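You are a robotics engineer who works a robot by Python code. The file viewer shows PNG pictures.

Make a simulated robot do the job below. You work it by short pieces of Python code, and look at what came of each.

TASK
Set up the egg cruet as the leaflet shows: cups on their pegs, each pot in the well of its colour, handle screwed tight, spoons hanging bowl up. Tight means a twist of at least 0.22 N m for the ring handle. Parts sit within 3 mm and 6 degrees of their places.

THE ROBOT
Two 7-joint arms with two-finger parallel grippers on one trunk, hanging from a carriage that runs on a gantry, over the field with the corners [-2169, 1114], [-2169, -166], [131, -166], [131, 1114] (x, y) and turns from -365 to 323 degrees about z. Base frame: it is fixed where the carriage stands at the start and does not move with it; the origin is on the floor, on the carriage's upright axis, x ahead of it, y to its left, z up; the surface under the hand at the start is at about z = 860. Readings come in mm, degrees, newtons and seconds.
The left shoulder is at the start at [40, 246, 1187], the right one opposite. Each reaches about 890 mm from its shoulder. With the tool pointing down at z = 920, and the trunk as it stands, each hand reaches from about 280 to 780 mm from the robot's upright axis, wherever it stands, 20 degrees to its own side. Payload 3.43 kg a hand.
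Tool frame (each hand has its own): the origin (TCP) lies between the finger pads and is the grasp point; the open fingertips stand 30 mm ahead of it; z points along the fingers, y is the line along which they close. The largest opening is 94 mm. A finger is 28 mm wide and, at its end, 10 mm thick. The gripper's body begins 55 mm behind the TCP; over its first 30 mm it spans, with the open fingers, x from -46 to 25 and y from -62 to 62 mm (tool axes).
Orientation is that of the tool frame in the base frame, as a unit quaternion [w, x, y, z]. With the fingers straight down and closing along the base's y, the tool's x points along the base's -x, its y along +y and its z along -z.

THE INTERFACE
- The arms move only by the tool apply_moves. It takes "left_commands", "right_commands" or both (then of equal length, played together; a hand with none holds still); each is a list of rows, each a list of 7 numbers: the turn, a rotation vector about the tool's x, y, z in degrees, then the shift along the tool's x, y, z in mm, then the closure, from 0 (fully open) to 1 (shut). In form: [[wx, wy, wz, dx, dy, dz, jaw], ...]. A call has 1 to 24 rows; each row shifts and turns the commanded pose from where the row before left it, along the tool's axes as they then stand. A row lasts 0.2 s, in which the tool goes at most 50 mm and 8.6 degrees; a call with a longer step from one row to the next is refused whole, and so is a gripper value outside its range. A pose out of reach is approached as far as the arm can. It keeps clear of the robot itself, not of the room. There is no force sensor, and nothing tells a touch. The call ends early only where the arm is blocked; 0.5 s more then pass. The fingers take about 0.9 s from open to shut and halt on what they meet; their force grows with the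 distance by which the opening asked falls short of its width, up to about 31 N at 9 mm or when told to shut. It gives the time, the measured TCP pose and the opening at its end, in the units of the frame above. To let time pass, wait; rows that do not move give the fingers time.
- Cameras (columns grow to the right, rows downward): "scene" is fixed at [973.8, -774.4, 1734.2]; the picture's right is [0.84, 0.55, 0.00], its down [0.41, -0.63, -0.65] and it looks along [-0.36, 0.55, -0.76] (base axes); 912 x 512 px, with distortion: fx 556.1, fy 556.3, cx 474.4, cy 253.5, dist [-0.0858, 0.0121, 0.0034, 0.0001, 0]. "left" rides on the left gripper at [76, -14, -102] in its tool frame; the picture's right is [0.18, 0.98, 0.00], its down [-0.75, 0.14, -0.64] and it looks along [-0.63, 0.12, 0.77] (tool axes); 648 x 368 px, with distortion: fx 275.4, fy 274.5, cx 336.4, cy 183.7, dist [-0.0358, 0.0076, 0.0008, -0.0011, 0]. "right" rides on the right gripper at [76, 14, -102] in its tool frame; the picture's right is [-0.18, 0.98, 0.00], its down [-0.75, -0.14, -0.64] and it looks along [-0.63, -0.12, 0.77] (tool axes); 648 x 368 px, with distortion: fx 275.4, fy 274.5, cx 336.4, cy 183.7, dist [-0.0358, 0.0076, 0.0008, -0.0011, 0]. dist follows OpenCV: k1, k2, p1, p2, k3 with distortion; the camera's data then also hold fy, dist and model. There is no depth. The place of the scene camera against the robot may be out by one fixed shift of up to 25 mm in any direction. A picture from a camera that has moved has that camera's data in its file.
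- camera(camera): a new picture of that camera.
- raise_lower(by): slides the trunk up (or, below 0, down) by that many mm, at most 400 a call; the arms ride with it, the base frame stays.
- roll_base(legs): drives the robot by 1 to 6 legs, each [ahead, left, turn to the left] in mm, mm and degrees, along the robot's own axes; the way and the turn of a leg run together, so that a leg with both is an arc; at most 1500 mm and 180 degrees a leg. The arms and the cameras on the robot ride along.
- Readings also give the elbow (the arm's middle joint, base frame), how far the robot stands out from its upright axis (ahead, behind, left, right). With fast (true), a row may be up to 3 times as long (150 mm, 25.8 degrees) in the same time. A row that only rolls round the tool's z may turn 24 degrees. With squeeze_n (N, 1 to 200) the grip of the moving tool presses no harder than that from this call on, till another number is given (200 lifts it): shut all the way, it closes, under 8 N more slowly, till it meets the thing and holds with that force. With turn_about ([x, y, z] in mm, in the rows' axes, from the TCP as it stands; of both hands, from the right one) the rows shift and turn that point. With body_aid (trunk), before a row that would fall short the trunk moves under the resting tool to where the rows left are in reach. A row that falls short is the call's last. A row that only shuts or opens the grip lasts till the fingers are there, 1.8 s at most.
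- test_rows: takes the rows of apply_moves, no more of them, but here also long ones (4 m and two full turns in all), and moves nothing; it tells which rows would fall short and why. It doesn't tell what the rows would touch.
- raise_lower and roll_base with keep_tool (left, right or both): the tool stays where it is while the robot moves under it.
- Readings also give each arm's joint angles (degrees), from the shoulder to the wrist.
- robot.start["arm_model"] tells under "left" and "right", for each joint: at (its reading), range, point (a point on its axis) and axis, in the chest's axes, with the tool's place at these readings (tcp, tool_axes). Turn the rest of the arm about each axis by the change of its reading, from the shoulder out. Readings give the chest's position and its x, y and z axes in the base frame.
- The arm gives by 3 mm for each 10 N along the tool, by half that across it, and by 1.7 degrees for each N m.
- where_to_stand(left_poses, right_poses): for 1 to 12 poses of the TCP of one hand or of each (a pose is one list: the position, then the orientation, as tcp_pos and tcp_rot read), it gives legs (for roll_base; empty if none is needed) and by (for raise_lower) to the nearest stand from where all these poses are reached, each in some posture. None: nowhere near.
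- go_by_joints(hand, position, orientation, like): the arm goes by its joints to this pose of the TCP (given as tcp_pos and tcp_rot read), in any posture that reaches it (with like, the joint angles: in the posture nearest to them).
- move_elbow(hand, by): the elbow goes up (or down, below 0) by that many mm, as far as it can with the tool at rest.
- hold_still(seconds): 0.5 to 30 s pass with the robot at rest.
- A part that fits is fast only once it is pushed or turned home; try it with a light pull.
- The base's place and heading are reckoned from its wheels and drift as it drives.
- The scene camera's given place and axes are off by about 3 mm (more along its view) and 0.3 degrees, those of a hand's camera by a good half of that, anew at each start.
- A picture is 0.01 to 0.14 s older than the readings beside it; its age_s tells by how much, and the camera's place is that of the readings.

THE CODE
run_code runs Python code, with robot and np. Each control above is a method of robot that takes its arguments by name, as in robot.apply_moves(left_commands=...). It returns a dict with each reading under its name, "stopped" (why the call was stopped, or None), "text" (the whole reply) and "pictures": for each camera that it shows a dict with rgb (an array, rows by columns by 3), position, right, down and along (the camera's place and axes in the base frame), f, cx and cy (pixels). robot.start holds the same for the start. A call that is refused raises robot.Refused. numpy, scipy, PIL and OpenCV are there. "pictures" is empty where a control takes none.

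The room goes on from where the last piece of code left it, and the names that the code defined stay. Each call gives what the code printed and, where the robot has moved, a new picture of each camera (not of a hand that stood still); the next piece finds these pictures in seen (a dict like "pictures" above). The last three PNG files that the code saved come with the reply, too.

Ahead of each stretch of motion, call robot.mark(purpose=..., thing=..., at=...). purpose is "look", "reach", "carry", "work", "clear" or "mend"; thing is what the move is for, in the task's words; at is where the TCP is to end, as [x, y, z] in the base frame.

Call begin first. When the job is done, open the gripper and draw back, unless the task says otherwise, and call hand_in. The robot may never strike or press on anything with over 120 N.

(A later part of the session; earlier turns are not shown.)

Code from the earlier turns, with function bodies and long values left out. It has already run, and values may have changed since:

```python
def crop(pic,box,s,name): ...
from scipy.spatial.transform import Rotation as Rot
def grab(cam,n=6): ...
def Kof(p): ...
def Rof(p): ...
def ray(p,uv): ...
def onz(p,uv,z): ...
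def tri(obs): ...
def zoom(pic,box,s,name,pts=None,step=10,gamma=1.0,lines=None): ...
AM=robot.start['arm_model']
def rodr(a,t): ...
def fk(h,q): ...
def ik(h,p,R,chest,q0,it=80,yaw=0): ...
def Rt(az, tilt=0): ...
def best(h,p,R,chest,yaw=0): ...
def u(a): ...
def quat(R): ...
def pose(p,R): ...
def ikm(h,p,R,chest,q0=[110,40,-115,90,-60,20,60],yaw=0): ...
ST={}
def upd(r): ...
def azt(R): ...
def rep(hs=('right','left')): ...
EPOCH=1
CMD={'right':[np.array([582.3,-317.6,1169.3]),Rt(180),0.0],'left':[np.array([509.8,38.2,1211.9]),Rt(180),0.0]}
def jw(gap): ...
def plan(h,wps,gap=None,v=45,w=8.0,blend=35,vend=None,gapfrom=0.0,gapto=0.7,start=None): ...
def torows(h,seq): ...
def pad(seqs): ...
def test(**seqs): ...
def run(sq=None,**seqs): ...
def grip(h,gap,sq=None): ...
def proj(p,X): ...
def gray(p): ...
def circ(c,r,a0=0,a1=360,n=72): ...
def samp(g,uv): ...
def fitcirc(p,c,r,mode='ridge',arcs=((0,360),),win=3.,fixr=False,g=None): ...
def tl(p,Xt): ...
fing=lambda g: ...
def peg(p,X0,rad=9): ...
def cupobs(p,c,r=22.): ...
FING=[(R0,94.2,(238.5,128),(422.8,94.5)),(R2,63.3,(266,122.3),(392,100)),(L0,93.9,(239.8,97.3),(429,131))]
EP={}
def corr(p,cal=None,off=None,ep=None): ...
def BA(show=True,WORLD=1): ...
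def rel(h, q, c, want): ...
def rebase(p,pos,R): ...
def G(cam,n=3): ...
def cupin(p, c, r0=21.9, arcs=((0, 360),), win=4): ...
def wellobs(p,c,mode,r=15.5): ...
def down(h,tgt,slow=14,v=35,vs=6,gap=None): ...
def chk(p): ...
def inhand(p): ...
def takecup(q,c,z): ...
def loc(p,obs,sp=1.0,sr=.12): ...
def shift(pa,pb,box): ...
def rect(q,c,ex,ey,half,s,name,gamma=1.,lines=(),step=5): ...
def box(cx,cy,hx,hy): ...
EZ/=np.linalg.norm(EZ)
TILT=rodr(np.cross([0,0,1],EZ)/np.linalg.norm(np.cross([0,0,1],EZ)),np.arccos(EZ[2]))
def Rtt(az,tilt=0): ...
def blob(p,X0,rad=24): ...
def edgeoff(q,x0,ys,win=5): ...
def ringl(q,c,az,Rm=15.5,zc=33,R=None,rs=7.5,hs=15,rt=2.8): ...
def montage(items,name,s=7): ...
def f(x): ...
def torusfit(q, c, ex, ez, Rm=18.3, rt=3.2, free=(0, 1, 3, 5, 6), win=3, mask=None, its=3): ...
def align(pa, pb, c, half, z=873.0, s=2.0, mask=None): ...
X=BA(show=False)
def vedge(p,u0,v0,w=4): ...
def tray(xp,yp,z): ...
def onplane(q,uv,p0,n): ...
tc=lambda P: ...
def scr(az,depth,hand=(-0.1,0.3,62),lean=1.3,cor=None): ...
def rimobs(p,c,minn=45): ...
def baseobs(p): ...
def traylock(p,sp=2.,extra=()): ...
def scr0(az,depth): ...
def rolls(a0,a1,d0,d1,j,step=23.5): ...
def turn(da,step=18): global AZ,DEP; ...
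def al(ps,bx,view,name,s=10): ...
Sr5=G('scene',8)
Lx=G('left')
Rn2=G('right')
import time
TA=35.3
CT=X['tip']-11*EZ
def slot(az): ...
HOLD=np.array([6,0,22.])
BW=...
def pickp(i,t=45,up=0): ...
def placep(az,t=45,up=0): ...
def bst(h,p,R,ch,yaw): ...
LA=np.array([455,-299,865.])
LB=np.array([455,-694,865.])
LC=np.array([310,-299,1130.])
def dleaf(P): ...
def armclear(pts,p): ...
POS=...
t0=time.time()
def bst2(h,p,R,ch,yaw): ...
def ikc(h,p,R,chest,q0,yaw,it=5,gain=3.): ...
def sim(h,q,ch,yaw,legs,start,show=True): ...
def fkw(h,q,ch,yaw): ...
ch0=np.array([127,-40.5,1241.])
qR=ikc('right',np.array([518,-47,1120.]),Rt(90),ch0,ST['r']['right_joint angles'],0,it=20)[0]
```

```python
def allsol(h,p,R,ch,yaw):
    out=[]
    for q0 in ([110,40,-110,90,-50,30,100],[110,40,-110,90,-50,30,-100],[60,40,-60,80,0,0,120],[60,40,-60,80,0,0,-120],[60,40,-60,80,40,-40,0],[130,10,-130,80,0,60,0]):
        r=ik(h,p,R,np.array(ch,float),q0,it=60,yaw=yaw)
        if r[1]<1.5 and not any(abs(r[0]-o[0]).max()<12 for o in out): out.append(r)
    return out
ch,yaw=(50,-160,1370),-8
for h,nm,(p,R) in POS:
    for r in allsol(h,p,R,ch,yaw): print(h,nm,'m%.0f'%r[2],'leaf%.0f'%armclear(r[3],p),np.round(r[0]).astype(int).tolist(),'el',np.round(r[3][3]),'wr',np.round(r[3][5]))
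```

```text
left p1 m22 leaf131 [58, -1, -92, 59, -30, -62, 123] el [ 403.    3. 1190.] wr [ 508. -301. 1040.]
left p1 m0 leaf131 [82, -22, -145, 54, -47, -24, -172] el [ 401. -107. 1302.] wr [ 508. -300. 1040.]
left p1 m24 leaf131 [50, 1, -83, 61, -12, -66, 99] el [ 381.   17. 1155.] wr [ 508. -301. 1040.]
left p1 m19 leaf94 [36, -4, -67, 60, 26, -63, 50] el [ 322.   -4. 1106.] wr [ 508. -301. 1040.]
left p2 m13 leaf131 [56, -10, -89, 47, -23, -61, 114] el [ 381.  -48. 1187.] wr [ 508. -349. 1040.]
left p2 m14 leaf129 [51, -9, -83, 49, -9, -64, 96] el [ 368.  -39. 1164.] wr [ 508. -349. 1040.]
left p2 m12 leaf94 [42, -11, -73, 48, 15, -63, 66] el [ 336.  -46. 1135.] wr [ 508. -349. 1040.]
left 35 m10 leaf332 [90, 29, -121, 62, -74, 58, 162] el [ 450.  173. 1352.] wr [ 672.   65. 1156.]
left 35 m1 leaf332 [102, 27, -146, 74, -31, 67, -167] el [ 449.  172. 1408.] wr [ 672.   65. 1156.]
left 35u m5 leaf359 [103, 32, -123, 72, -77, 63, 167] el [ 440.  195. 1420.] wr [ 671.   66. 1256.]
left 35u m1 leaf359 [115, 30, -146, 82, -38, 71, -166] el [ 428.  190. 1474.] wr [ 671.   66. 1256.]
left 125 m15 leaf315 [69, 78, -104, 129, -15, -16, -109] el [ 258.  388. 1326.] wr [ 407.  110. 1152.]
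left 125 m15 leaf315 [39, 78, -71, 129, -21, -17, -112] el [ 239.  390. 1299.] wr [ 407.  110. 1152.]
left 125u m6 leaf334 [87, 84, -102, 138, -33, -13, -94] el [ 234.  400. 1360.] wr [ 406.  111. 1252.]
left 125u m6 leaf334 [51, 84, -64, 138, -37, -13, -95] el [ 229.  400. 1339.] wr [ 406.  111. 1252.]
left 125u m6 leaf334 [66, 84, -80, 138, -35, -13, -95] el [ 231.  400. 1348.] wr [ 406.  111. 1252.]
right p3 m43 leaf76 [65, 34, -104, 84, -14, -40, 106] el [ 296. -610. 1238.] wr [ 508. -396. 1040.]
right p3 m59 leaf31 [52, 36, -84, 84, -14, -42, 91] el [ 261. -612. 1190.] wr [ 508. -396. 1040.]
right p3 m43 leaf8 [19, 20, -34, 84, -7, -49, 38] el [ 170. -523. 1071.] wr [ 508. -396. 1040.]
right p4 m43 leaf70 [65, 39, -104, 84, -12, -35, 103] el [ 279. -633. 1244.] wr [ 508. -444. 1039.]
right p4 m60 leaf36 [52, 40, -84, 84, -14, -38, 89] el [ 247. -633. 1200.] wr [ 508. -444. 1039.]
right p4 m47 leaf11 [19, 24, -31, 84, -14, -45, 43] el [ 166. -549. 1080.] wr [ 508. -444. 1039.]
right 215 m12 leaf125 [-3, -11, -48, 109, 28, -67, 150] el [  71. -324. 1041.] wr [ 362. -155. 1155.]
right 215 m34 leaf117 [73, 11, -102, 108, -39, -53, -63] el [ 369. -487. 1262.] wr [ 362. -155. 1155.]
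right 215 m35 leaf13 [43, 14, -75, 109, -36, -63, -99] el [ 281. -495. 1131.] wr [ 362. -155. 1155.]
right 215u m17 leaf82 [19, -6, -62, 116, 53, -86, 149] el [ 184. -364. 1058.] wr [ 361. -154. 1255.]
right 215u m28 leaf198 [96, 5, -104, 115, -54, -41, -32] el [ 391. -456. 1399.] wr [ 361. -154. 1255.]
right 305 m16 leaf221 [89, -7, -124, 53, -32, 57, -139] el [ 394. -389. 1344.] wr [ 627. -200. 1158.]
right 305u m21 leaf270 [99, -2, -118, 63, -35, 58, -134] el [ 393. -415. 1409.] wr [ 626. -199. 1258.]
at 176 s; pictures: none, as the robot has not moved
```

```python
print(FING)
HF=np.array([-6,0,22.])
def pickf(i,t=45,up=0):
    R=Rt(0,t);return BW[i]-R@HF+[0,0,up],R
def placef(az,t=45,up=0):
    R=Rtt(az,-(90-t));return slot(az)+EZ*(21+up)-R@HF,R
def sim(h,q,ch,yaw,legs,start,show=True,gain=3.):
    ch=np.array(ch,float);st=start;out=[]
    for nm,wps in legs:
        rows=plan(h,wps,start=st);mm=99;ee=0;cc=999
        for p,R,j in rows:
            q,e,m,pts=ikc(h,p,R,ch,q,yaw,gain=gain);mm=min(mm,m);ee=max(ee,e);cc=min(cc,armclear(pts,p))
        st=rows[-1];out.append((nm,mm,ee,cc))
        if show: print(f'  {nm}: n{len(rows)} margin {mm:.0f} err {ee:.1f} leaf {cc:.0f} q',np.round(q).astype(int).tolist(),'el',np.round(pts[3]),'wr',np.round(pts[5]))
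    return out
for ch,yaw in [((50,-160,1370),-8),((50,-160,1440),-8),((80,-160,1440),-5)]:
  for gain in (1,12):
    print(ch,yaw,gain);p,R=fkw('right',qR,np.array(ch),yaw)
    sim('right',qR,ch,yaw,[('p4',[pickf(4,up=90),pickf(4)]),('305',[pickf(4,up=120),placef(TA+270,up=110),placef(TA+270)]),('p3',[placef(TA+270,up=60),pickp(3,up=90),pickp(3)]),('215',[pickp(3,up=110),(np.array([600,-280,1100.]),Rt(-70,0)),placep(TA+180,up=110),placep(TA+180)])],(p,R,0),gain=gain)
```

```text
513.6, -323.4, 1039.1]), 'right': array([-0.6,  0.8,  0. ]), 'down': array([0.6, 0.4, 0.6]), 'along': array([ 0.5,  0.4, -0.8]), 'f': 275.4, 'cx': 336.4, 'cy': 183.7, 'fy': 274.5, 'dist': array([-0.,  0.,  0., -0.,  0.]), 'model': 'radial', 'age_s': 0.037, 'rgb': array([[[ 52,  58,  78],
        [ 53,  59,  78],
        [ 51,  58,  77],
        ...,
        [192, 154,  91],
        [192, 153,  90],
        [192, 154,  91]],

       [[ 52,  59,  78],
        [ 52,  59,  78],
        [ 51,  57,  77],
        ...,
        [192, 153,  90],
        [192, 153,  90],
        [192, 153,  90]],

       [[ 52,  59,  78],
        [ 52,  59,  79],
        [ 52,  58,  78],
        ...,
        [192, 153,  91],
        [192, 153,  90],
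        [192, 153,  90]],

       ...,

       [[ 81,  80,  64],
        [ 80,  80,  64],
        [ 79,  79,  63],
        ...,
        [162, 153, 137],
        [163, 153, 137],
        [164, 154, 138]],

       [[ 81,  80,  64],
        [ 80,  79,  63],
        [ 80,  79,  63],
        ...,
        [164, 155, 139],
        [164, 154, 138],
        [164, 154, 139]],

       [[ 79,  79,  64],
        [ 79,  79,  63],
        [ 79,  79,  62],
        ...,
        [164, 154, 139],
        [164, 154, 138],
        [164, 154, 138]]], shape=(368, 648, 3), dtype=uint8), 'cam': 'right', 'ep': 1, 'tcp': (array([ 577.7, -279.5,  937.5]), array([[-0.7, -0.7,  0. ],
       [-0.7,  0.7,  0. ],
       [ 0. ,  0. , -1. ]])), 'read': (array([ 577.1, -281.1,  937.5]), array([[-0.7, -0.7,  0. ],
       [-0.7,  0.7,  0. ],
       [-0. , -0. , -1. ]])), 'off': array([ 0. ,  0. , -0. ,  0.2, -0.1, -0.1])}, -0.8, (325.5, 111.3), (329.5, 110.5)), ({'position': array([ 756.7,  -58.4, 1082.7]), 'right': array([-0.9, -0.5,  0. ]), 'down': array([-0.4,  0.7,  0.6]), 'along': array([-0.3,  0.6, -0.8]), 'f': 275.4, 'cx': 336.4, 'cy': 183.7, 'fy': 274.5, 'dist': array([-0.,  0.,  0., -0.,  0.]), 'model': 'radial', 'age_s': 0.048, 'rgb': array([[[ 64,  48,  32],
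        [ 65,  49,  32],
        [ 64,  48,  32],
        ...,
        [ 75,  72,  69],
        [ 72,  70,  66],
        [ 68,  66,  62]],

       [[ 64,  48,  32],
        [ 64,  48,  32],
        [ 64,  48,  32],
        ...,
        [ 77,  75,  71],
        [ 75,  73,  69],
        [ 72,  70,  66]],

       [[ 64,  49,  32],
        [ 64,  48,  32],
        [ 65,  48,  31],
        ...,
        [ 76,  74,  71],
        [ 76,  74,  71],
        [ 76,  73,  70]],

       ...,

       [[148, 152, 128],
        [146, 149, 127],
        [111, 114,  92],
        ...,
        [ 93,  93,  74],
        [ 93,  92,  74],
        [ 88,  87,  69]],

       [[150, 152, 130],
        [116, 119,  97],
        [118, 120,  99],
        ...,
        [ 98,  97,  78],
        [ 97,  96,  77],
        [ 96,  95,  77]],

       [[108, 111,  90],
        [114, 117,  96],
        [133, 136, 114],
        ...,
        [ 97,  97,  77],
        [ 98,  97,  78],
        [ 98,  96,  77]]], shape=(368, 648, 3), dtype=uint8), 'cam': 'left', 'ep': 101, 'tcp': (array([717.6,   8.1, 980. ]), array([[ 0.3, -0.9,  0. ],
       [-0.9, -0.3, -0. ],
       [ 0. ,  0. , -1. ]])), 'read': (array([717.7,   6.5, 979.5]), array([[ 0.3, -0.9, -0. ],
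       [-0.9, -0.3, -0. ],
       [ 0. ,  0. , -1. ]])), 'off': array([ 0. , -0. , -0. , -0.5, -0.2, -0.9])}, 50.3, (285.3, 104.5), (387.3, 123)), ({'position': array([ 729.1,   93.5, 1242.7]), 'right': array([-0.9, -0.5,  0. ]), 'down': array([-0.4,  0.7,  0.6]), 'along': array([-0.3,  0.6, -0.8]), 'f': 275.4, 'cx': 336.4, 'cy': 183.7, 'fy': 274.5, 'dist': array([-0.,  0.,  0., -0.,  0.]), 'model': 'radial', 'age_s': 0.04, 'rgb': array([[[148, 142, 128],
        [149, 142, 128],
        [148, 141, 127],
        ...,
        [183, 147,  92],
        [185, 149,  94],
        [187, 151,  95]],

       [[148, 141, 128],
        [149, 142, 129],
        [149, 142, 129],
        ...,
        [184, 148,  92],
        [186, 149,  94],
        [189, 153,  97]],

       [[148, 141, 128],
        [149, 142, 129],
        [149, 142, 128],
        ...,
        [185, 149,  94],
        [188, 151,  96],
        [190, 153,  98]],

       ...,

       [[ 85,  79,  65],
        [ 85,  78,  64],
        [ 86,  79,  65],
        ...,
        [ 92,  92,  73],
        [ 94,  94,  75],
        [ 94,  94,  75]],

       [[ 82,  75,  61],
        [ 83,  76,  62],
        [ 83,  76,  62],
        ...,
        [ 86,  85,  66],
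        [ 93,  93,  75],
        [ 94,  94,  76]],

       [[ 80,  73,  60],
        [ 81,  74,  60],
        [ 81,  74,  60],
        ...,
        [ 81,  78,  61],
        [ 89,  89,  71],
        [ 94,  95,  76]]], shape=(368, 648, 3), dtype=uint8), 'cam': 'left', 'ep': 101, 'tcp': (array([ 690.,  160., 1140.]), array([[ 0.3, -0.9,  0. ],
       [-0.9, -0.3,  0. ],
       [ 0. , -0. , -1. ]])), 'read': (array([ 690.2,  159.5, 1138.6]), array([[ 0.3, -0.9,  0. ],
       [-0.9, -0.3,  0. ],
       [-0. , -0. , -1. ]])), 'off': array([ 0. , -0.1,  0. ,  0.7,  0.1, -0.5])}, 54.9, (280, 103.5), (392.5, 124))]
(50, -160, 1370) -8 1
  p4: n15 margin 10 err 0.0 leaf 128 q [85, 29, -137, 84, -7, -32, -51] el [ 336. -595. 1320.] wr [ 508. -444. 1039.]
  305: n19 margin 11 err 0.0 leaf 136 q [81, -11, -108, 38, -64, 50, 13] el [ 387. -360. 1311.] wr [ 627. -200. 1158.]
  p3: n20 margin 13 err 0.0 leaf 13 q [46, 35, -76, 84, -14, -44, 83] el [ 246. -607. 1169.] wr [ 508. -396. 1040.]
  215: n34 margin 0 err 9.1 leaf 22 q [93, 0, -121, 109, -33, -46, -41] el [ 395. -432. 1371.] wr [ 362. -155. 1155.]
(50, -160, 1370) -8 12
  p4: n15 margin 20 err 0.0 leaf 103 q [76, 35, -121, 84, -10, -34, -64] el [ 309. -620. 1284.] wr [ 508. -444. 1039.]
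  305: n19 margin 13 err 0.0 leaf 111 q [84, -9, -113, 45, -53, 53, 23] el [ 391. -376. 1323.] wr [ 627. -200. 1158.]
  p3: n20 margin 16 err 0.0 leaf 43 q [55, 36, -90, 84, -14, -42, 95] el [ 271. -613. 1203.] wr [ 508. -396. 1040.]
  215: n34 margin 13 err 0.0 leaf 52 q [97, -3, -125, 109, -31, -44, -36] el [ 395. -416. 1392.] wr [ 362. -155. 1155.]
(50, -160, 1440) -8 1
  p4: n15 margin 9 err 0.0 leaf 129 q [74, 24, -137, 71, -1, -30, -53] el [ 336. -569. 1333.] wr [ 508. -444. 1039.]
  305: n19 margin 3 err 0.0 leaf 139 q [74, -20, -123, 22, -54, 62, 14] el [ 365. -313. 1337.] wr [ 627. -200. 1158.]
  p3: n20 margin 5 err 0.0 leaf 7 q [33, 27, -63, 72, -4, -37, 63] el [ 218. -560. 1182.] wr [ 508. -396. 1040.]
  215: n34 margin 0 err 16.2 leaf 14 q [82, 1, -125, 101, -20, -48, -55] el [ 389. -436. 1376.] wr [ 362. -155. 1155.]
(50, -160, 1440) -8 12
  p4: n15 margin 19 err 0.0 leaf 107 q [67, 30, -120, 71, -3, -30, -68] el [ 308. -591. 1303.] wr [ 508. -444. 1039.]
  305: n19 margin 7 err 0.0 leaf 115 q [76, -16, -123, 31, -46, 60, 22] el [ 374. -336. 1347.] wr [ 627. -200. 1158.]
  p3: n20 margin 10 err 0.0 leaf 48 q [46, 30, -85, 72, -5, -36, 83] el [ 258. -580. 1226.] wr [ 508. -396. 1040.]
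  215: n34 margin 12 err 0.0 leaf 57 q [85, -2, -129, 101, -20, -47, -50] el [ 392. -422. 1393.] wr [ 362. -155. 1155.]
(80, -160, 1440) -5 1
  p4: n16 margin 7 err 0.0 leaf 130 q [75, 31, -139, 81, 2, -36, -55] el [ 370. -588. 1342.] wr [ 508. -444. 1039.]
  305: n19 margin 9 err 0.0 leaf 140 q [72, -3, -101, 46, -62, 38, 13] el [ 421. -388. 1333.] wr [ 627. -200. 1158.]
  p3: n20 margin 20 err 0.0 leaf 40 q [36, 36, -76, 81, -1, -40, 75] el [ 260. -599. 1209.] wr [ 508. -396. 1040.]
  215: n34 margin 0 err 7.5 leaf 46 q [85, 0, -129, 107, -22, -54, -47] el [ 435. -416. 1389.] wr [ 362. -155. 1155.]
(80, -160, 1440) -5 12
  p4: n16 margin 19 err 0.0 leaf 119 q [66, 37, -121, 81, 1, -35, -70] el [ 335. -615. 1308.] wr [ 508. -444. 1039.]
  305: n19 margin 13 err 0.0 leaf 125 q [75, -2, -107, 50, -55, 41, 18] el [ 424. -394. 1342.] wr [ 627. -200. 1158.]
  p3: n20 margin 22 err 0.0 leaf 57 q [42, 37, -85, 81, -1, -40, 83] el [ 278. -604. 1227.] wr [ 508. -396. 1040.]
  215: n34 margin 11 err 0.0 leaf 65 q [87, -1, -131, 107, -22, -53, -43] el [ 436. -406. 1400.] wr [ 362. -155. 1155.]
at 176 s; pictures: none, as the robot has not moved
```

```python
for gain in (0,1,3):
    q=np.array([117,11,-106,111,-72,20,166.])
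    for p,R,j in rolls(-156,186,12,12,0,step=8): q=ikc('right',p,R,ch0,q,0,gain=gain)[0]
    print(gain,np.round(q),'real [145,-4,-136,115,-26,33,-161]')
for ch,yaw in [((50,-160,1370),-8),((60,-160,1400),0),((60,-100,1400),0),((90,-160,1420),0)]:
  for gain in (0,6):
    print(ch,yaw,gain);p,R=fkw('right',qR,np.array(ch),yaw)
    sim('right',qR,ch,yaw,[('p4',[pickf(4,up=90),pickf(4)]),('305',[pickf(4,up=120),placef(TA+270,up=110),placef(TA+270)]),('p3',[placef(TA+270,up=60),pickf(3,up=90),pickf(3)]),('215u',[pickf(3,up=130),placef(TA+180,up=100)]),('215',[placef(TA+180)])],(p,R,0),gain=gain)
```

```text
0 [ 149.   -8. -141.  116.  -18.   34. -158.] real [145,-4,-136,115,-26,33,-161]
1 [ 147.   -6. -138.  115.  -22.   33. -160.] real [145,-4,-136,115,-26,33,-161]
3 [ 143.   -2. -134.  115.  -31.   32. -163.] real [145,-4,-136,115,-26,33,-161]
(50, -160, 1370) -8 0
  p4: n15 margin 6 err 0.0 leaf 131 q [87, 27, -141, 84, -6, -32, -47] el [ 344. -585. 1329.] wr [ 508. -444. 1039.]
  305: n19 margin 6 err 0.0 leaf 140 q [82, -10, -109, 40, -61, 51, 16] el [ 388. -365. 1314.] wr [ 627. -200. 1158.]
  p3: n17 margin 6 err 0.0 leaf 131 q [87, 21, -141, 84, -11, -35, -40] el [ 361. -553. 1330.] wr [ 508. -396. 1040.]
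  215u: n24 margin 7 err 0.0 leaf 140 q [79, 8, -88, 114, -67, -49, 137] el [ 383. -473. 1304.] wr [ 361. -154. 1255.]
  215: n4 margin 21 err 0.0 leaf 116 q [72, 11, -101, 108, -39, -53, 116] el [ 367. -488. 1258.] wr [ 362. -155. 1155.]
(50, -160, 1370) -8 6
  p4: n15 margin 17 err 0.0 leaf 113 q [79, 33, -127, 84, -9, -33, -59] el [ 318. -612. 1297.] wr [ 508. -444. 1039.]
  305: n19 margin 11 err 0.0 leaf 120 q [82, -10, -110, 41, -60, 52, 17] el [ 389. -368. 1316.] wr [ 627. -200. 1158.]
  p3: n17 margin 11 err 0.0 leaf 131 q [83, 25, -133, 84, -12, -36, -48] el [ 348. -572. 1312.] wr [ 508. -396. 1040.]
  215u: n24 margin 16 err 0.0 leaf 139 q [78, 8, -87, 114, -67, -49, 137] el [ 382. -473. 1299.] wr [ 361. -154. 1255.]
  215: n4 margin 21 err 0.0 leaf 114 q [71, 11, -101, 108, -39, -53, 116] el [ 366. -489. 1255.] wr [ 362. -155. 1155.]
(60, -160, 1400) 0 0
  p4: n16 margin 2 err 0.0 leaf 131 q [85, 35, -145, 88, 0, -37, -48] el [ 384. -587. 1348.] wr [ 508. -444. 1039.]
  305: n19 margin 2 err 0.0 leaf 140 q [79, 7, -105, 59, -53, 41, 25] el [ 433. -417. 1329.] wr [ 627. -200. 1158.]
  p3: n17 margin 1 err 0.0 leaf 131 q [86, 28, -146, 89, -5, -41, -39] el [ 405. -550. 1351.] wr [ 508. -396. 1040.]
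  215u: n24 margin 1 err 0.0 leaf 140 q [78, 15, -92, 119, -67, -54, 145] el [ 428. -462. 1326.] wr [ 361. -154. 1255.]
  215: n4 margin 22 err 0.0 leaf 135 q [73, 17, -109, 112, -32, -58, 120] el [ 415. -476. 1293.] wr [ 362. -155. 1155.]
(60, -160, 1400) 0 6
  p4: n16 margin 14 err 0.0 leaf 129 q [75, 43, -127, 88, -2, -37, -63] el [ 349. -621. 1312.] wr [ 508. -444. 1039.]
  305: n19 margin 13 err 0.0 leaf 134 q [77, 7, -101, 57, -59, 38, 20] el [ 430. -414. 1319.] wr [ 627. -200. 1158.]
  p3: n17 margin 12 err 0.0 leaf 131 q [78, 36, -133, 89, -6, -41, -53] el [ 379. -584. 1321.] wr [ 508. -396. 1040.]
  215u: n24 margin 14 err 0.0 leaf 140 q [73, 15, -88, 119, -70, -56, 142] el [ 420. -464. 1301.] wr [ 361. -154. 1255.]
  215: n4 margin 20 err 0.0 leaf 127 q [69, 18, -105, 112, -32, -59, 115] el [ 407. -484. 1275.] wr [ 362. -155. 1155.]
(60, -100, 1400) 0 0
  p4: n16 margin 0 err 0.0 leaf 130 q [84, 42, -146, 86, 5, -31, -55] el [ 359. -561. 1348.] wr [ 508. -444. 1039.]
  305: n19 margin 1 err 0.0 leaf 140 q [82, 15, -109, 67, -51, 42, 24] el [ 430. -407. 1342.] wr [ 627. -200. 1158.]
  p3: n17 margin 0 err 0.1 leaf 131 q [85, 36, -147, 88, 1, -36, -48] el [ 381. -531. 1352.] wr [ 508. -396. 1040.]
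  215u: n24 margin 0 err 0.0 leaf 140 q [83, 26, -99, 128, -58, -52, 141] el [ 416. -465. 1358.] wr [ 361. -154. 1255.]
  215: n4 margin 18 err 0.0 leaf 127 q [75, 27, -114, 119, -22, -56, 111] el [ 401. -476. 1309.] wr [ 362. -155. 1155.]
(60, -100, 1400) 0 6
  p4: n16 margin 13 err 0.0 leaf 115 q [73, 50, -126, 86, 1, -31, -68] el [ 322. -589. 1314.] wr [ 508. -444. 1039.]
  305: n19 margin 14 err 0.0 leaf 121 q [78, 15, -102, 64, -58, 39, 19] el [ 427. -406. 1326.] wr [ 627. -200. 1158.]
  p3: n17 margin 14 err 0.0 leaf 130 q [76, 44, -130, 88, -1, -36, -62] el [ 349. -564. 1319.] wr [ 508. -396. 1040.]
  215u: n24 margin 17 err 0.0 leaf 135 q [72, 27, -88, 127, -65, -55, 136] el [ 401. -473. 1306.] wr [ 361. -154. 1255.]
  215: n4 margin 18 err 0.0 leaf 111 q [66, 31, -104, 119, -23, -58, 101] el [ 376. -495. 1267.] wr [ 362. -155. 1155.]
(90, -160, 1420) 0 0
  p4: n16 margin 0 err 0.0 leaf 131 q [82, 36, -147, 90, 5, -41, -50] el [ 409. -591. 1355.] wr [ 508. -444. 1039.]
  305: n19 margin 0 err 0.0 leaf 140 q [77, 10, -105, 67, -51, 35, 27] el [ 458. -436. 1335.] wr [ 627. -200. 1158.]
  p3: n17 margin 0 err 1.4 leaf 131 q [83, 29, -147, 91, -1, -44, -42] el [ 430. -555. 1356.] wr [ 509. -396. 1040.]
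  215u: n24 margin 0 err 0.0 leaf 140 q [71, 13, -91, 121, -72, -61, 147] el [ 448. -454. 1308.] wr [ 361. -154. 1255.]
  215: n4 margin 19 err 0.0 leaf 140 q [72, 15, -114, 114, -27, -62, 119] el [ 444. -467. 1305.] wr [ 362. -155. 1155.]
(90, -160, 1420) 0 6
  p4: n16 margin 14 err 0.0 leaf 130 q [71, 45, -128, 90, 3, -40, -66] el [ 368. -627. 1319.] wr [ 508. -444. 1039.]
  305: n19 margin 14 err 0.0 leaf 140 q [74, 10, -98, 65, -57, 32, 22] el [ 454. -435. 1320.] wr [ 627. -200. 1158.]
  p3: n17 margin 11 err 0.0 leaf 131 q [75, 37, -133, 91, -1, -45, -56] el [ 400. -591. 1326.] wr [ 508. -396. 1040.]
  215u: n24 margin 10 err 0.0 leaf 140 q [67, 14, -88, 121, -74, -62, 145] el [ 441. -456. 1290.] wr [ 361. -154. 1255.]
  215: n4 margin 18 err 0.0 leaf 136 q [70, 16, -112, 114, -26, -63, 116] el [ 439. -474. 1295.] wr [ 362. -155. 1155.]
at 176 s; pictures: none, as the robot has not moved
```

```python
def fakepic(h,p,R):
    src=Lx if h=='left' else Rn2
    q=dict(src);t0,R0=src['tcp'];D=R@R0.T
    q['position']=p+D@(src['position']-t0)
    for k in ('right','down','along'): q[k]=D@src[k]
    q['tcp']=(p,R);return q
def leanL(az,lean): return rodr(u(az),np.radians(lean))@Rt(az)
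print(np.round(CMD['left'][1],2),np.round(leanL(306.9,19),2),np.round(leanL(306.9,-19),2))
ch,yaw=np.array([50,-160,1370.]),-8
sg=1 if abs(leanL(306.9,19)-CMD['left'][1]).max()<.05 else -1
for xp,yp,z,az,L in [(130,-10,1020,305,30),(130,-20,1010,320,30),(125,-25,1020,330,25),(130,-10,1000,335,30),(125,0,1020,345,20)]:
    p=tray(xp,yp,z);R=leanL(az,sg*L);q=fakepic('left',p,R)
    cp=q['position'];print((xp,yp,z,az,L),'cam',np.round(cp),'tray',np.round([(cp-X['base'])@u(35.3),(cp-X['base'])@u(125.3)]),np.round(proj(q,[slot(305.3),slot(305.3)+[0,0,30],slot(215.3),slot(215.3)+[0,0,30]])).tolist())
    qq=np.array(ST['r']['left_joint angles']);r=ikc('left',p,R,ch0,qq,0,it=25,gain=2);print('   now',np.round(r[0]),round(r[1],1));r=ikc('left',p,R,ch,r[0],yaw,it=25,gain=2);print('   new',np.round(r[0]),round(r[1],1),np.round(r[3][3]))
```

```text
[[ 0.6 -0.8 -0.3]
 [-0.8 -0.6 -0.2]
 [ 0.   0.3 -0.9]] [[ 0.6 -0.8  0.3]
 [-0.8 -0.6  0.2]
 [-0.  -0.3 -0.9]] [[ 0.6 -0.8 -0.3]
 [-0.8 -0.6 -0.2]
 [ 0.   0.3 -0.9]]
(130, -10, 1020, 305, 30) cam [ 726.   -4. 1102.] tray [193. -83.] [[478.0, 80.0], [516.0, 99.0], [482.0, 120.0], [512.0, 139.0]]
   now [ 108.   15. -119.   76.  -66.   53.  -82.] 0.0
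   new [  96.   24. -135.   57.  -62.   57. -102.] 0.0 [ 457.  148. 1384.]
(130, -20, 1010, 320, 30) cam [ 735.   14. 1092.] tray [211. -74.] [[461.0, 140.0], [493.0, 162.0], [456.0, 177.0], [482.0, 198.0]]
   now [ 104.   21. -112.   80.  -62.   44.  -64.] 0.0
   new [  94.   30. -127.   62.  -58.   49.  -85.] 0.0 [ 447.  184. 1372.]
(125, -25, 1020, 330, 25) cam [ 729.   17. 1107.] tray [208. -67.] [[441.0, 168.0], [467.0, 192.0], [433.0, 204.0], [454.0, 227.0]]
   now [ 105.   23. -109.   87.  -62.   35.  -51.] 0.0
   new [  95.   36. -121.   72.  -56.   37.  -71.] 0.0 [ 436.  214. 1381.]
(130, -10, 1000, 335, 30) cam [ 726.   47. 1082.] tray [223. -41.] [[454.0, 173.0], [483.0, 197.0], [439.0, 210.0], [463.0, 233.0]]
   now [ 100.   29. -107.   90.  -58.   33.  -48.] 0.0
   new [  91.   40. -119.   71.  -53.   38.  -70.] 0.0 [ 426.  234. 1360.]
(125, 0, 1020, 345, 20) cam [ 706.   54. 1112.] tray [211. -24.] [[447.0, 185.0], [471.0, 211.0], [427.0, 224.0], [446.0, 249.0]]
   now [ 105.   29. -106.   98.  -63.   24.  -32.] 0.0
   new [  96.   45. -118.   84.  -55.   23.  -54.] 0.0 [ 412.  258. 1382.]
at 176 s; pictures: none, as the robot has not moved
```

```python
PV=tray(130,-10,1020);RV=leanL(305,-30)
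qL=ikc('left',PV,RV,ch0,np.array(ST['r']['left_joint angles']),0,it=25,gain=2)[0]
for ch,yaw in [((50,-160,1370),-8),((30,-160,1370),-12)]:
    print(ch,yaw);q=ikc('left',PV,RV,np.array(ch),qL,yaw,it=25,gain=2)[0]
    mid=(np.array([640,-170,1100.]),Rt(350,10))
    print(' flipped')
    sim('left',q,ch,yaw,[('p2',[mid,pickf(2,up=110),pickf(2)]),('35u',[pickf(2,up=140),(np.array([660,-150,1130.]),Rt(20,0)),placef(TA,up=100)]),('35',[placef(TA)]),('p1',[placef(TA,up=80),mid,pickf(1,up=110),pickf(1)]),('125u',[pickf(1,up=140),(np.array([560,-150,1200.]),Rt(60,0)),placef(TA+90,up=100)]),('125',[placef(TA+90)])],(PV,RV,0),gain=2)
    print(' unflipped')
    sim('left',q,ch,yaw,[('p2',[(np.array([640,-170,1100.]),Rt(60,0)),pickp(2,up=110),pickp(2)]),('35u',[pickp(2,up=140),(np.array([660,-150,1130.]),Rt(200,0)),placep(TA,up=100)]),('35',[placep(TA)]),('p1',[placep(TA,up=80),(np.array([660,-150,1130.]),Rt(200,0)),pickp(1,up=110),pickp(1)]),('125u',[pickp(1,up=140),(np.array([600,-200,1150.]),Rt(100,0)),(np.array([540,-100,1220.]),Rt(10,0)),placep(TA+90,up=100)]),('125',[placep(TA+90)])],(PV,RV,0),gain=2)
```

```text
(50, -160, 1370) -8
 flipped
  p2: n16 margin 0 err 3.3 leaf 132 q [71, -23, -127, 37, -47, -33, -15] el [ 379. -115. 1255.] wr [ 510. -347. 1040.]
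  35u: n17 margin 0 err 7.7 leaf 140 q [100, 33, -118, 70, -83, 60, -17] el [ 441.  195. 1407.] wr [ 671.   66. 1256.]
  35: n4 margin 4 err 0.0 leaf 332 q [91, 29, -123, 63, -71, 59, -16] el [ 450.  174. 1357.] wr [ 672.   65. 1156.]
  p1: n18 margin 6 err 0.0 leaf 131 q [79, -17, -135, 54, -48, -31, -2] el [ 410.  -86. 1287.] wr [ 508. -301. 1040.]
  125u: n24 margin 0 err 0.3 leaf 140 q [87, 84, -103, 138, -33, -13, 86] el [ 234.  400. 1360.] wr [ 406.  111. 1252.]
  125: n4 margin 7 err 0.0 leaf 315 q [75, 78, -111, 129, -14, -16, 71] el [ 262.  387. 1332.] wr [ 407.  110. 1152.]
 unflipped
  p2: n34 margin 7 err 0.0 leaf 131 q [64, -15, -103, 42, -38, -51, 139] el [ 389.  -76. 1222.] wr [ 508. -349. 1040.]
  35u: n17 margin 0 err 59.3 leaf 140 q [100, 33, -117, 70, -83, 59, 163] el [ 441.  195. 1406.] wr [ 671.   66. 1256.]
  35: n4 margin 3 err 0.0 leaf 332 q [90, 29, -121, 62, -73, 58, 163] el [ 450.  173. 1353.] wr [ 672.   65. 1156.]
  p1: n17 margin 0 err 4.1 leaf 131 q [71, -9, -115, 54, -46, -46, 158] el [ 418.  -46. 1252.] wr [ 508. -301. 1040.]
  125u: n37 margin 3 err 0.0 leaf 140 q [115, 82, -133, 138, -29, -12, -94] el [ 240.  398. 1380.] wr [ 406.  111. 1252.]
  125: n4 margin 7 err 0.0 leaf 315 q [96, 74, -136, 129, -7, -16, -107] el [ 282.  379. 1360.] wr [ 407.  110. 1152.]
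(30, -160, 1370) -12
 flipped
  p2: n16 margin 4 err 0.0 leaf 131 q [72, -19, -126, 38, -47, -32, -14] el [ 379. -118. 1258.] wr [ 508. -349. 1040.]
  35u: n17 margin 0 err 5.9 leaf 140 q [101, 36, -121, 69, -83, 61, -19] el [ 438.  186. 1410.] wr [ 671.   66. 1256.]
  35: n4 margin 4 err 0.0 leaf 332 q [91, 32, -125, 62, -71, 60, -17] el [ 448.  165. 1359.] wr [ 672.   65. 1156.]
  p1: n18 margin 10 err 0.0 leaf 131 q [80, -13, -135, 54, -48, -31, -2] el [ 409.  -88. 1290.] wr [ 508. -301. 1040.]
  125u: n24 margin 0 err 0.0 leaf 140 q [90, 89, -105, 137, -32, -11, 85] el [ 228.  395. 1362.] wr [ 406.  111. 1252.]
  125: n4 margin 8 err 0.0 leaf 315 q [78, 82, -115, 128, -12, -15, 72] el [ 261.  381. 1341.] wr [ 407.  110. 1152.]
 unflipped
  p2: n34 margin 6 err 0.0 leaf 131 q [65, -10, -102, 43, -39, -50, 139] el [ 389.  -77. 1223.] wr [ 508. -349. 1040.]
  35u: n17 margin 0 err 52.2 leaf 140 q [101, 36, -120, 68, -83, 61, 161] el [ 439.  186. 1409.] wr [ 671.   66. 1256.]
  35: n4 margin 3 err 0.0 leaf 332 q [90, 32, -123, 61, -73, 60, 162] el [ 448.  165. 1355.] wr [ 672.   65. 1156.]
  p1: n17 margin 0 err 4.0 leaf 131 q [72, -5, -115, 55, -46, -45, 159] el [ 417.  -48. 1254.] wr [ 508. -301. 1040.]
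  125u: n37 margin 3 err 0.0 leaf 140 q [118, 88, -134, 137, -32, -11, -95] el [ 229.  395. 1366.] wr [ 406.  111. 1252.]
  125: n4 margin 8 err 0.0 leaf 315 q [99, 79, -138, 128, -8, -15, -107] el [ 275.  375. 1360.] wr [ 407.  110. 1152.]
at 176 s; pictures: none, as the robot has not moved
```

```python
for t in (50,55,58,60,63):
    p,R=placef(305.3,t,up=92);q=corr(fakepic('right',p,R));b=p+R@HF
    print(t,np.round(proj(q,[b,b-EZ*109,slot(305.3)])).tolist())
for t in (55,60):
  for ch,yaw in [((50,-160,1370),-8),((70,-160,1370),-8)]:
    print(t,ch,yaw);p,R=fkw('right',qR,np.array(ch),yaw)
    sim('right',qR,ch,yaw,[('p4',[pickf(4,t,up=90),pickf(4,t)]),('305',[pickf(4,t,up=120),placef(TA+270,t,up=110),placef(TA+270,t)]),('p3',[placef(TA+270,t,up=60),pickf(3,t,up=90),pickf(3,t)]),('215u',[pickf(3,t,up=130),placef(TA+180,t,up=100)]),('215',[placef(TA+180,t)])],(p,R,0),gain=2)
    q=ikc('left',PV,RV,np.array(ch),qL,yaw,it=25,gain=2)[0]
    sim('left',q,ch,yaw,[('p2',[mid,pickf(2,t,up=110),pickf(2,t)]),('35u',[pickf(2,t,up=140),(np.array([660,-150,1130.]),Rt(20,0)),placef(TA,t,up=100)]),('35',[placef(TA,t)]),('p1',[placef(TA,t,up=80),mid,pickf(1,t,up=110),pickf(1,t)]),('125u',[pickf(1,t,up=140),(np.array([560,-150,1200.]),Rt(60,0)),placef(TA+90,t,up=100)]),('125',[placef(TA+90,t)])],(PV,RV,0),gain=2)
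```

```text
50 [[334.0, 149.0], [313.0, -16.0], [312.0, -22.0]]
55 [[334.0, 149.0], [316.0, -3.0], [316.0, -8.0]]
58 [[334.0, 149.0], [318.0, 4.0], [318.0, 0.0]]
60 [[334.0, 149.0], [320.0, 9.0], [319.0, 5.0]]
63 [[334.0, 149.0], [321.0, 17.0], [321.0, 13.0]]
55 (50, -160, 1370) -8
  p4: n16 margin 11 err 0.0 leaf 87 q [78, 32, -135, 85, 10, -40, -64] el [ 319. -608. 1289.] wr [ 484. -444. 1012.]
  305: n19 margin 4 err 0.0 leaf 93 q [82, -11, -100, 43, -71, 34, 13] el [ 388. -362. 1317.] wr [ 611. -178. 1182.]
  p3: n17 margin 4 err 0.0 leaf 96 q [83, 23, -142, 85, 5, -45, -51] el [ 351. -564. 1305.] wr [ 484. -396. 1012.]
  215u: n24 margin 0 err 0.0 leaf 105 q [83, 4, -86, 108, -76, -36, 143] el [ 391. -446. 1328.] wr [ 383. -137. 1279.]
  215: n4 margin 11 err 0.0 leaf 154 q [75, 5, -97, 103, -59, -44, 130] el [ 379. -456. 1276.] wr [ 384. -139. 1179.]
  p2: n17 margin 0 err 8.9 leaf 99 q [69, -23, -130, 39, -44, -44, -14] el [ 374. -113. 1241.] wr [ 488. -344. 1011.]
  35u: n17 margin 0 err 11.7 leaf 105 q [99, 38, -108, 79, -83, 44, -8] el [ 430.  223. 1404.] wr [ 648.   50. 1280.]
  35: n4 margin 4 err 0.0 leaf 331 q [91, 35, -114, 74, -71, 42, -8] el [ 439.  205. 1362.] wr [ 650.   49. 1180.]
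  p1: n19 margin 5 err 0.0 leaf 96 q [75, -18, -136, 53, -48, -44, 0] el [ 402.  -89. 1269.] wr [ 484. -301. 1013.]
  125u: n24 margin 0 err 5.1 leaf 105 q [95, 77, -102, 137, -48, -12, 98] el [ 276.  383. 1372.] wr [ 422.   89. 1277.]
  125: n4 margin 8 err 0.0 leaf 314 q [82, 73, -110, 129, -31, -19, 83] el [ 292.  373. 1341.] wr [ 423.   88. 1177.]
55 (70, -160, 1370) -8
  p4: n16 margin 10 err 0.0 leaf 89 q [79, 34, -136, 88, 12, -42, -66] el [ 332. -617. 1290.] wr [ 484. -444. 1012.]
  305: n19 margin 6 err 0.0 leaf 98 q [81, -6, -97, 53, -69, 29, 18] el [ 410. -391. 1312.] wr [ 611. -178. 1182.]
  p3: n17 margin 3 err 0.0 leaf 96 q [83, 24, -143, 89, 7, -48, -53] el [ 368. -571. 1308.] wr [ 484. -396. 1012.]
  215u: n24 margin 0 err 2.1 leaf 105 q [86, 3, -89, 112, -76, -35, 150] el [ 413. -442. 1347.] wr [ 383. -137. 1279.]
  215: n4 margin 11 err 0.0 leaf 167 q [78, 4, -100, 106, -59, -44, 136] el [ 404. -450. 1292.] wr [ 384. -139. 1179.]
  p2: n17 margin 0 err 8.7 leaf 99 q [70, -23, -130, 43, -48, -46, -8] el [ 397. -113. 1246.] wr [ 488. -344. 1011.]
  35u: n17 margin 0 err 7.6 leaf 105 q [98, 42, -105, 86, -82, 41, -4] el [ 441.  241. 1399.] wr [ 648.   50. 1280.]
  35: n4 margin 5 err 0.0 leaf 331 q [90, 38, -111, 80, -71, 38, -5] el [ 451.  224. 1358.] wr [ 650.   49. 1180.]
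  p1: n19 margin 5 err 0.0 leaf 96 q [76, -18, -135, 57, -51, -46, 4] el [ 423.  -90. 1271.] wr [ 484. -301. 1013.]
  125u: n24 margin 0 err 5.2 leaf 105 q [96, 78, -104, 140, -48, -13, 99] el [ 286.  387. 1373.] wr [ 422.   89. 1277.]
  125: n4 margin 5 err 0.0 leaf 314 q [82, 74, -112, 132, -30, -21, 83] el [ 303.  378. 1342.] wr [ 423.   88. 1177.]
60 (50, -160, 1370) -8
  p4: n16 margin 11 err 0.0 leaf 64 q [75, 32, -136, 83, 20, -42, -71] el [ 314. -608. 1273.] wr [ 473. -444.  996.]
  305: n19 margin 1 err 0.0 leaf 73 q [81, -11, -97, 44, -74, 26, 14] el [ 388. -360. 1318.] wr [ 602. -165. 1193.]
  p3: n17 margin 0 err 0.8 leaf 79 q [81, 21, -146, 84, 14, -49, -55] el [ 352. -558. 1296.] wr [ 473. -396.  997.]
  215u: n24 margin 0 err 37.1 leaf 88 q [89, 1, -90, 105, -75, -27, 146] el [ 395. -434. 1365.] wr [ 396. -129. 1290.]
  215: n4 margin 12 err 0.0 leaf 180 q [81, 2, -100, 100, -61, -35, 137] el [ 390. -436. 1312.] wr [ 397. -130. 1190.]
  p2: n17 margin 0 err 16.0 leaf 85 q [67, -23, -131, 38, -42, -50, -14] el [ 370. -112. 1231.] wr [ 481. -339.  995.]
  35u: n17 margin 0 err 13.1 leaf 88 q [99, 40, -105, 84, -82, 38, -4] el [ 426.  231. 1405.] wr [ 636.   42. 1290.]
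  35: n4 margin 4 err 0.0 leaf 330 q [91, 37, -111, 79, -71, 35, -5] el [ 435.  216. 1364.] wr [ 637.   40. 1191.]
  p1: n19 margin 4 err 0.0 leaf 80 q [73, -19, -137, 52, -47, -50, 0] el [ 396.  -92. 1258.] wr [ 473. -301.  997.]
  125u: n24 margin 0 err 9.8 leaf 89 q [98, 72, -103, 135, -55, -10, 103] el [ 298.  370. 1382.] wr [ 431.   77. 1288.]
  125: n4 margin 10 err 0.0 leaf 313 q [85, 69, -110, 128, -39, -19, 90] el [ 311.  361. 1347.] wr [ 432.   75. 1188.]
60 (70, -160, 1370) -8
  p4: n16 margin 10 err 0.0 leaf 63 q [75, 34, -137, 87, 23, -44, -74] el [ 327. -617. 1273.] wr [ 473. -444.  996.]
  305: n19 margin 2 err 0.0 leaf 72 q [81, -6, -95, 55, -72, 22, 19] el [ 410. -387. 1313.] wr [ 602. -165. 1193.]
  p3: n17 margin 0 err 11.0 leaf 79 q [81, 23, -146, 88, 18, -52, -59] el [ 367. -567. 1295.] wr [ 473. -396.  997.]
  215u: n24 margin 0 err 54.6 leaf 0 q [10, -19, -40, 113, -28, -105, 23] el [ 173. -292. 1066.] wr [ 395. -129. 1290.]
  215: n4 margin 6 err 0.0 leaf 47 q [10, -7, -45, 107, -27, -89, 30] el [ 165. -359. 1046.] wr [ 397. -130. 1190.]
  p2: n17 margin 0 err 17.5 leaf 85 q [68, -23, -131, 43, -46, -52, -9] el [ 392. -112. 1236.] wr [ 481. -340.  995.]
  35u: n17 margin 0 err 8.7 leaf 88 q [98, 43, -103, 90, -82, 36, 0] el [ 438.  247. 1401.] wr [ 636.   42. 1290.]
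  35: n4 margin 5 err 0.0 leaf 330 q [90, 40, -110, 85, -71, 32, -2] el [ 447.  232. 1361.] wr [ 637.   40. 1191.]
  p1: n19 margin 4 err 0.0 leaf 80 q [74, -19, -136, 56, -51, -52, 4] el [ 416.  -95. 1260.] wr [ 473. -301.  997.]
  125u: n24 margin 0 err 10.3 leaf 89 q [100, 74, -104, 139, -55, -11, 105] el [ 310.  375. 1383.] wr [ 431.   77. 1288.]
  125: n4 margin 6 err 0.0 leaf 313 q [86, 71, -112, 132, -38, -21, 90] el [ 324.  366. 1348.] wr [ 432.   75. 1188.]
at 176 s; pictures: none, as the robot has not moved
```

```python
Rb=G('right',5)
robot.mark(purpose='clear',thing='ring handle',at=[float(v) for v in PV])
rowsL=plan('left',[(tray(108,62,925),leanL(306.9,-20)),(tray(130,35,985),leanL(306,-26)),(PV,RV)],blend=20,v=35)
rowsL=[tuple(CMD['left'])]*3+rowsL
rowsR=[(CMD['right'][0],CMD['right'][1],jw(50))]*len(rowsL)
r=test(left=rowsL,right=rowsR)
run(left=rowsL,right=rowsR)
Ra=G('right',5);Sa=G('scene',8);La=G('left',5)
for nm,bx in [('rails',(525,80,590,135)),('cup',(385,25,450,95)),('table',(10,180,110,330)),('board edge',(590,0,648,100))]:
    print(nm,shift(Rb,Ra,bx))
print('black pot',shift(Sr5,Sa,(468,224,490,256)),'cupFR',shift(Sr5,Sa,(486,176,508,204)))
```

```text
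TEST 9 rows: every row is in reach
left cmd [ 630.    21.7 1020. ] err [-1.   0.5 -1.1] [0.07, 0.22, 0.18] gap 0.0 q [107, 15, -117, 75, -69, 52, -84] el [ 490.  268. 1325.] ch [126.1, -40.8, 1242.3] t 179.4
right cmd [ 518.4  -46.6 1049.6] err [ 0.5  0.4 -1.9] [0.09, 0.15, -0.18] gap 50.0 q [134, 4, -124, 114, -47, 29, -61] el [ 424. -286. 1464.] ch [126.1, -40.8, 1242.3] t 179.4
rails [3.36, -4.4, 0.97]
cup [0.53, -5.04, 0.96]
table [2.62, -0.34, 0.97]
board edge [4.04, -1.48, 0.98]
black pot [-1.48, 0.12, 0.99] cupFR [0.43, 0.41, 0.91]
at 179 s; pictures: scene, right, left
```

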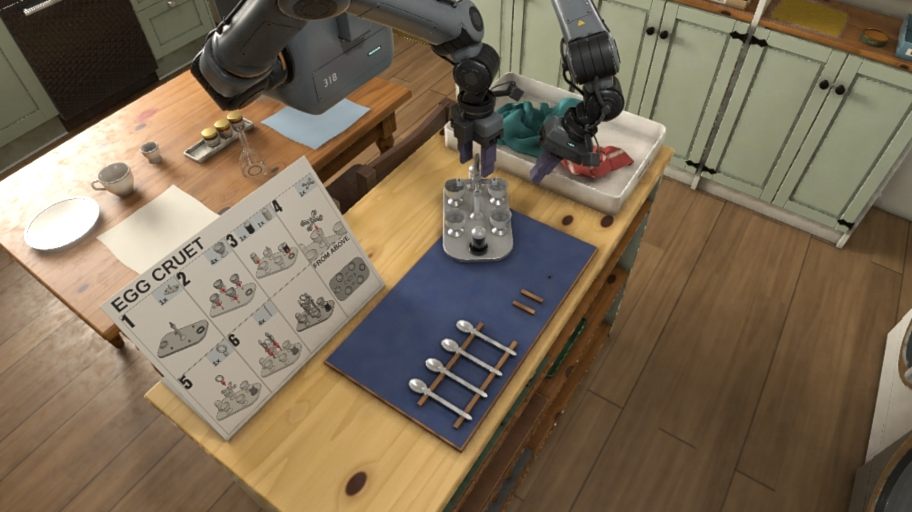

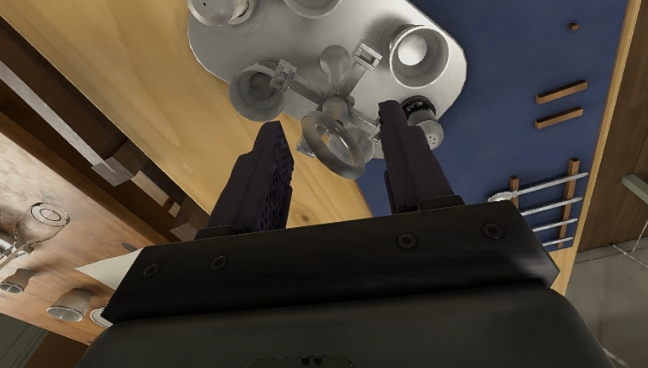

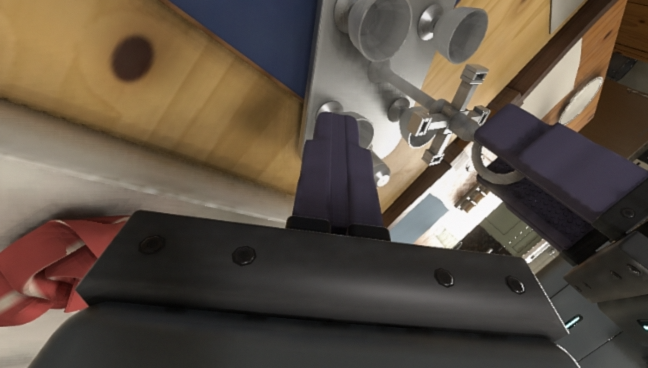

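```python
def rd(): 
    r=ST['r'];return {k:r[k] for k in ('robot x, y, heading','chest position','left_tcp_pos','right_tcp_pos','left_joint angles','right_joint angles','left_elbow','right_elbow','stopped','time')}
print(rd())
before={h:(ST[h][0].copy(),ST[h][1].copy()) for h in ('left','right')}
robot.mark(purpose='reach',thing='spoon',at=[436.,-221.,1180.])
r=upd(robot.raise_lower(by=130,keep_tool='left'));print(r['text'][:300]);print(rd())
if not r['stopped']:
    # arc leg that ends 77 back, 119 right, turned -8
    th=np.radians(-8);d=np.array([-77,-119.]);c,s=np.cos(th/2),np.sin(th/2);leg=np.array([[c,s],[-s,c]])@d*(th/2)/np.sin(th/2)
    print(leg)
    r=upd(robot.roll_base(legs=[[float(leg[0]),float(leg[1]),-8.]],keep_tool='left'));print(r['text'][:300]);print(rd())
```

```text
{'robot x, y, heading': [126.4, -42.5, -0.0], 'chest position': [126.1, -40.8, 1242.3], 'left_tcp_pos': [629.0, 22.2, 1018.9], 'right_tcp_pos': [518.9, -46.2, 1047.7], 'left_joint angles': [106.8, 15.0, -117.1, 74.7, -69.2, 51.5, -83.8], 'right_joint angles': [133.8, 4.0, -124.1, 113.6, -46.7, 28.9, -60.6], 'left_elbow': [490.3, 268.0, 1324.8], 'right_elbow': [424.5, -286.5, 1464.1], 'stopped': None, 'time': 179.4}
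time: 181.9
left_tcp_pos: [629.1, 22.1, 1018.4]
left_tcp_rot: [0.23, 0.857, -0.445, -0.121]
left_finger_gap: 0.0
left_joint angles: [94.1, 12.0, -121.6, 67.9, -60.2, 44.9, -85.2]
left_elbow: [503.2, 252.1, 1376.6]
right_tcp_pos: [518.0, -46.1, 1178.1]
right_tcp_rot: [0.007, 0.778, 0.628, 0.0]
right_
{'robot x, y, heading': [126.4, -42.5, -0.0], 'chest position': [126.5, -40.9, 1369.1], 'left_tcp_pos': [629.1, 22.1, 1018.4], 'right_tcp_pos': [518.0, -46.1, 1178.1], 'left_joint angles': [94.1, 12.0, -121.6, 67.9, -60.2, 44.9, -85.2], 'right_joint angles': [134.7, 3.7, -124.8, 113.6, -45.6, 29.5, -60.3], 'left_elbow': [503.2, 252.1, 1376.6], 'right_elbow': [419.8, -282.8, 1595.7], 'stopped': None, 'time': 181.9}
[ -68.6 -124.2]
time: 185.4
left_tcp_pos: [630.1, 22.3, 1018.8]
left_tcp_rot: [0.229, 0.856, -0.449, -0.117]
left_finger_gap: 0.0
left_joint angles: [97.0, 23.8, -136.2, 57.7, -60.5, 56.8, -101.3]
left_elbow: [453.1, 146.8, 1388.0]
right_tcp_pos: [436.5, -220.7, 1178.1]
right_tcp_rot: [0.008, 0.82, 0.572, -0.002]
r
{'robot x, y, heading': [49.4, -160.4, -8.3], 'chest position': [49.3, -159.5, 1368.8], 'left_tcp_pos': [630.1, 22.3, 1018.8], 'right_tcp_pos': [436.5, -220.7, 1178.1], 'left_joint angles': [97.0, 23.8, -136.2, 57.7, -60.5, 56.8, -101.3], 'right_joint angles': [134.7, 3.8, -124.7, 113.6, -45.6, 29.5, -60.3], 'left_elbow': [453.1, 146.8, 1388.0], 'right_elbow': [305.1, -442.7, 1596.1], 'stopped': None, 'time': 185.4}
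at 185 s; pictures: scene, right
```

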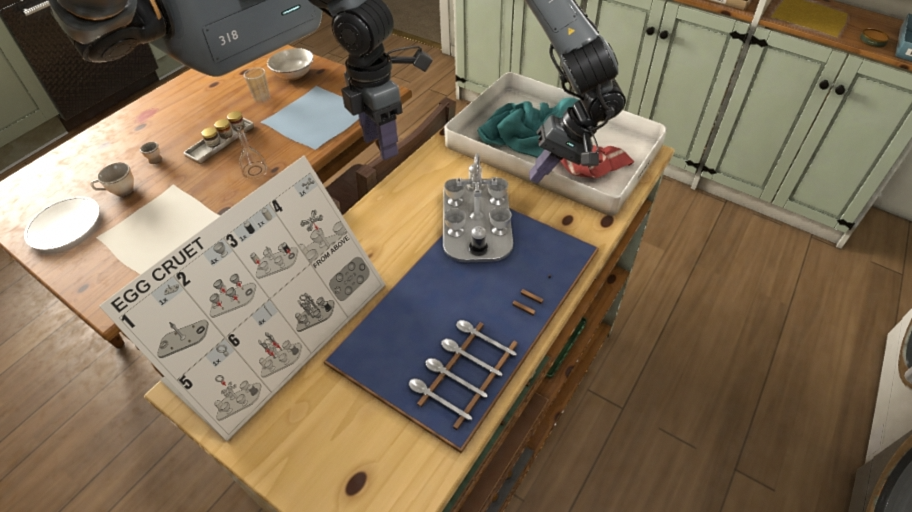

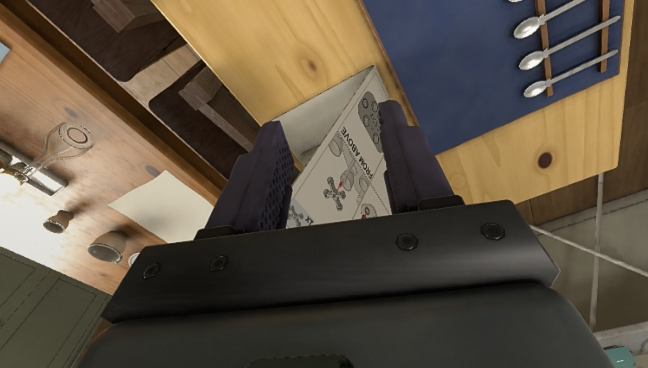

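```python
def ride(h,b0,b1,dz=0):
    D=rodr([0,0,1],np.radians(b1[2]-b0[2]));p,R,j=CMD[h]
    CMD[h]=[D@(p-np.r_[b0[:2],0])+np.r_[b1[:2],dz],D@R,j]
ride('right',[126.4,-42.5,-0.0],[49.4,-160.4,-8.3],130)
for h in CMD: print(h,CMD[h][0],ST[h][0]-CMD[h][0],np.degrees(Rot.from_matrix(ST[h][1]@CMD[h][1].T).as_rotvec()).round(2).tolist())
print(EPOCH,{k:np.round(v,2).tolist() for k,v in EP.items()})
EPOCH=2;EP[102]=EP[101].copy()
Lb=G('left',6);Rc=G('right',5);Sb=G('scene',8)
for nm,bx in [('knot',(105,30,165,90)),('cupD',(345,0,415,62)),('slot',(455,60,495,100)),('edge',(165,0,310,100))]: print(nm,shift(La,Lb,bx))
q=corr(Lb)
def slotbox(az,c=None,a=8.5,b=4.3):
    c=slot(az) if c is None else c;er=TILT@u(az);et=TILT@u(az+90)
    return np.array([c+er*i*b/2+et*j*a/2 for i,j in [(-1,-1),(1,-1),(1,1),(-1,1),(-1,-1)]])
zoom(Lb,(400,45,540,195),7,'a.png',lines=[proj(q,slotbox(TA+90*k)) for k in range(4)])
q=corr(Sb);zoom(Sb,(445,150,510,205),16,'b.png',lines=[proj(q,slotbox(TA+90*k)) for k in range(4)],step=5)
q=corr(Rc);zoom(Rc,(490,0,630,110),8,'c.png',pts=proj(q,[BW[k] for k in (2,3,4)]+[X['s2'],X['s3'],X['s4']]))
```

```text
right [ 436.7 -221.  1179.6] [-0.2  0.3 -1.5] [-0.08, 0.21, 0.09]
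left [ 630.    21.7 1020. ] [ 0.1  0.6 -1.2] [-0.13, -0.34, -0.28]
Traceback (most recent call last):
  File "code99", line 6, in <module>
    print(EPOCH,{k:np.round(v,2).tolist() for k,v in EP.items()})
                   ~~~~~~~~^^^^^
TypeError: unsupported operand type(s) for *: 'NoneType' and 'float'
at 185 s; pictures: none, as the robot has not moved
```

```python
print(EPOCH,EP)
EPOCH=2;EP[102]=np.array(EP[101]).copy()
Lb=G('left',6);Rc=G('right',5);Sb=G('scene',8)
for nm,bx in [('knot',(105,30,165,90)),('cupD',(345,0,415,62)),('slot',(455,60,495,100)),('edge',(165,0,310,100))]: print(nm,shift(La,Lb,bx))
q=corr(Lb)
def slotbox(az,c=None,a=8.5,b=4.3):
    c=slot(az) if c is None else c;er=TILT@u(az);et=TILT@u(az+90)
    return np.array([c+er*i*b/2+et*j*a/2 for i,j in [(-1,-1),(1,-1),(1,1),(-1,1),(-1,-1)]])
zoom(Lb,(400,45,540,195),7,'a.png',lines=[proj(q,slotbox(TA+90*k)) for k in range(4)])
q=corr(Sb);zoom(Sb,(445,150,510,205),16,'b.png',lines=[proj(q,slotbox(TA+90*k)) for k in range(4)],step=5)
q=corr(Rc);zoom(Rc,(490,0,630,110),8,'c.png',pts=proj(q,[BW[k] for k in (2,3,4)]+[X['s2'],X['s3'],X['s4']]))
```

```text
1 {0: array([-0.9,  1.4,  0. ]), 101: array([-1.4,  1. , -0. ]), -1: None}
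knot [-0.19, 2.12, 1.0]
cupD [-1.05, 0.21, 0.99]
slot [-0.06, -0.56, 0.96]
edge [-0.41, 1.83, 1.0]
at 185 s; pictures: a.png, b.png, c.png
```

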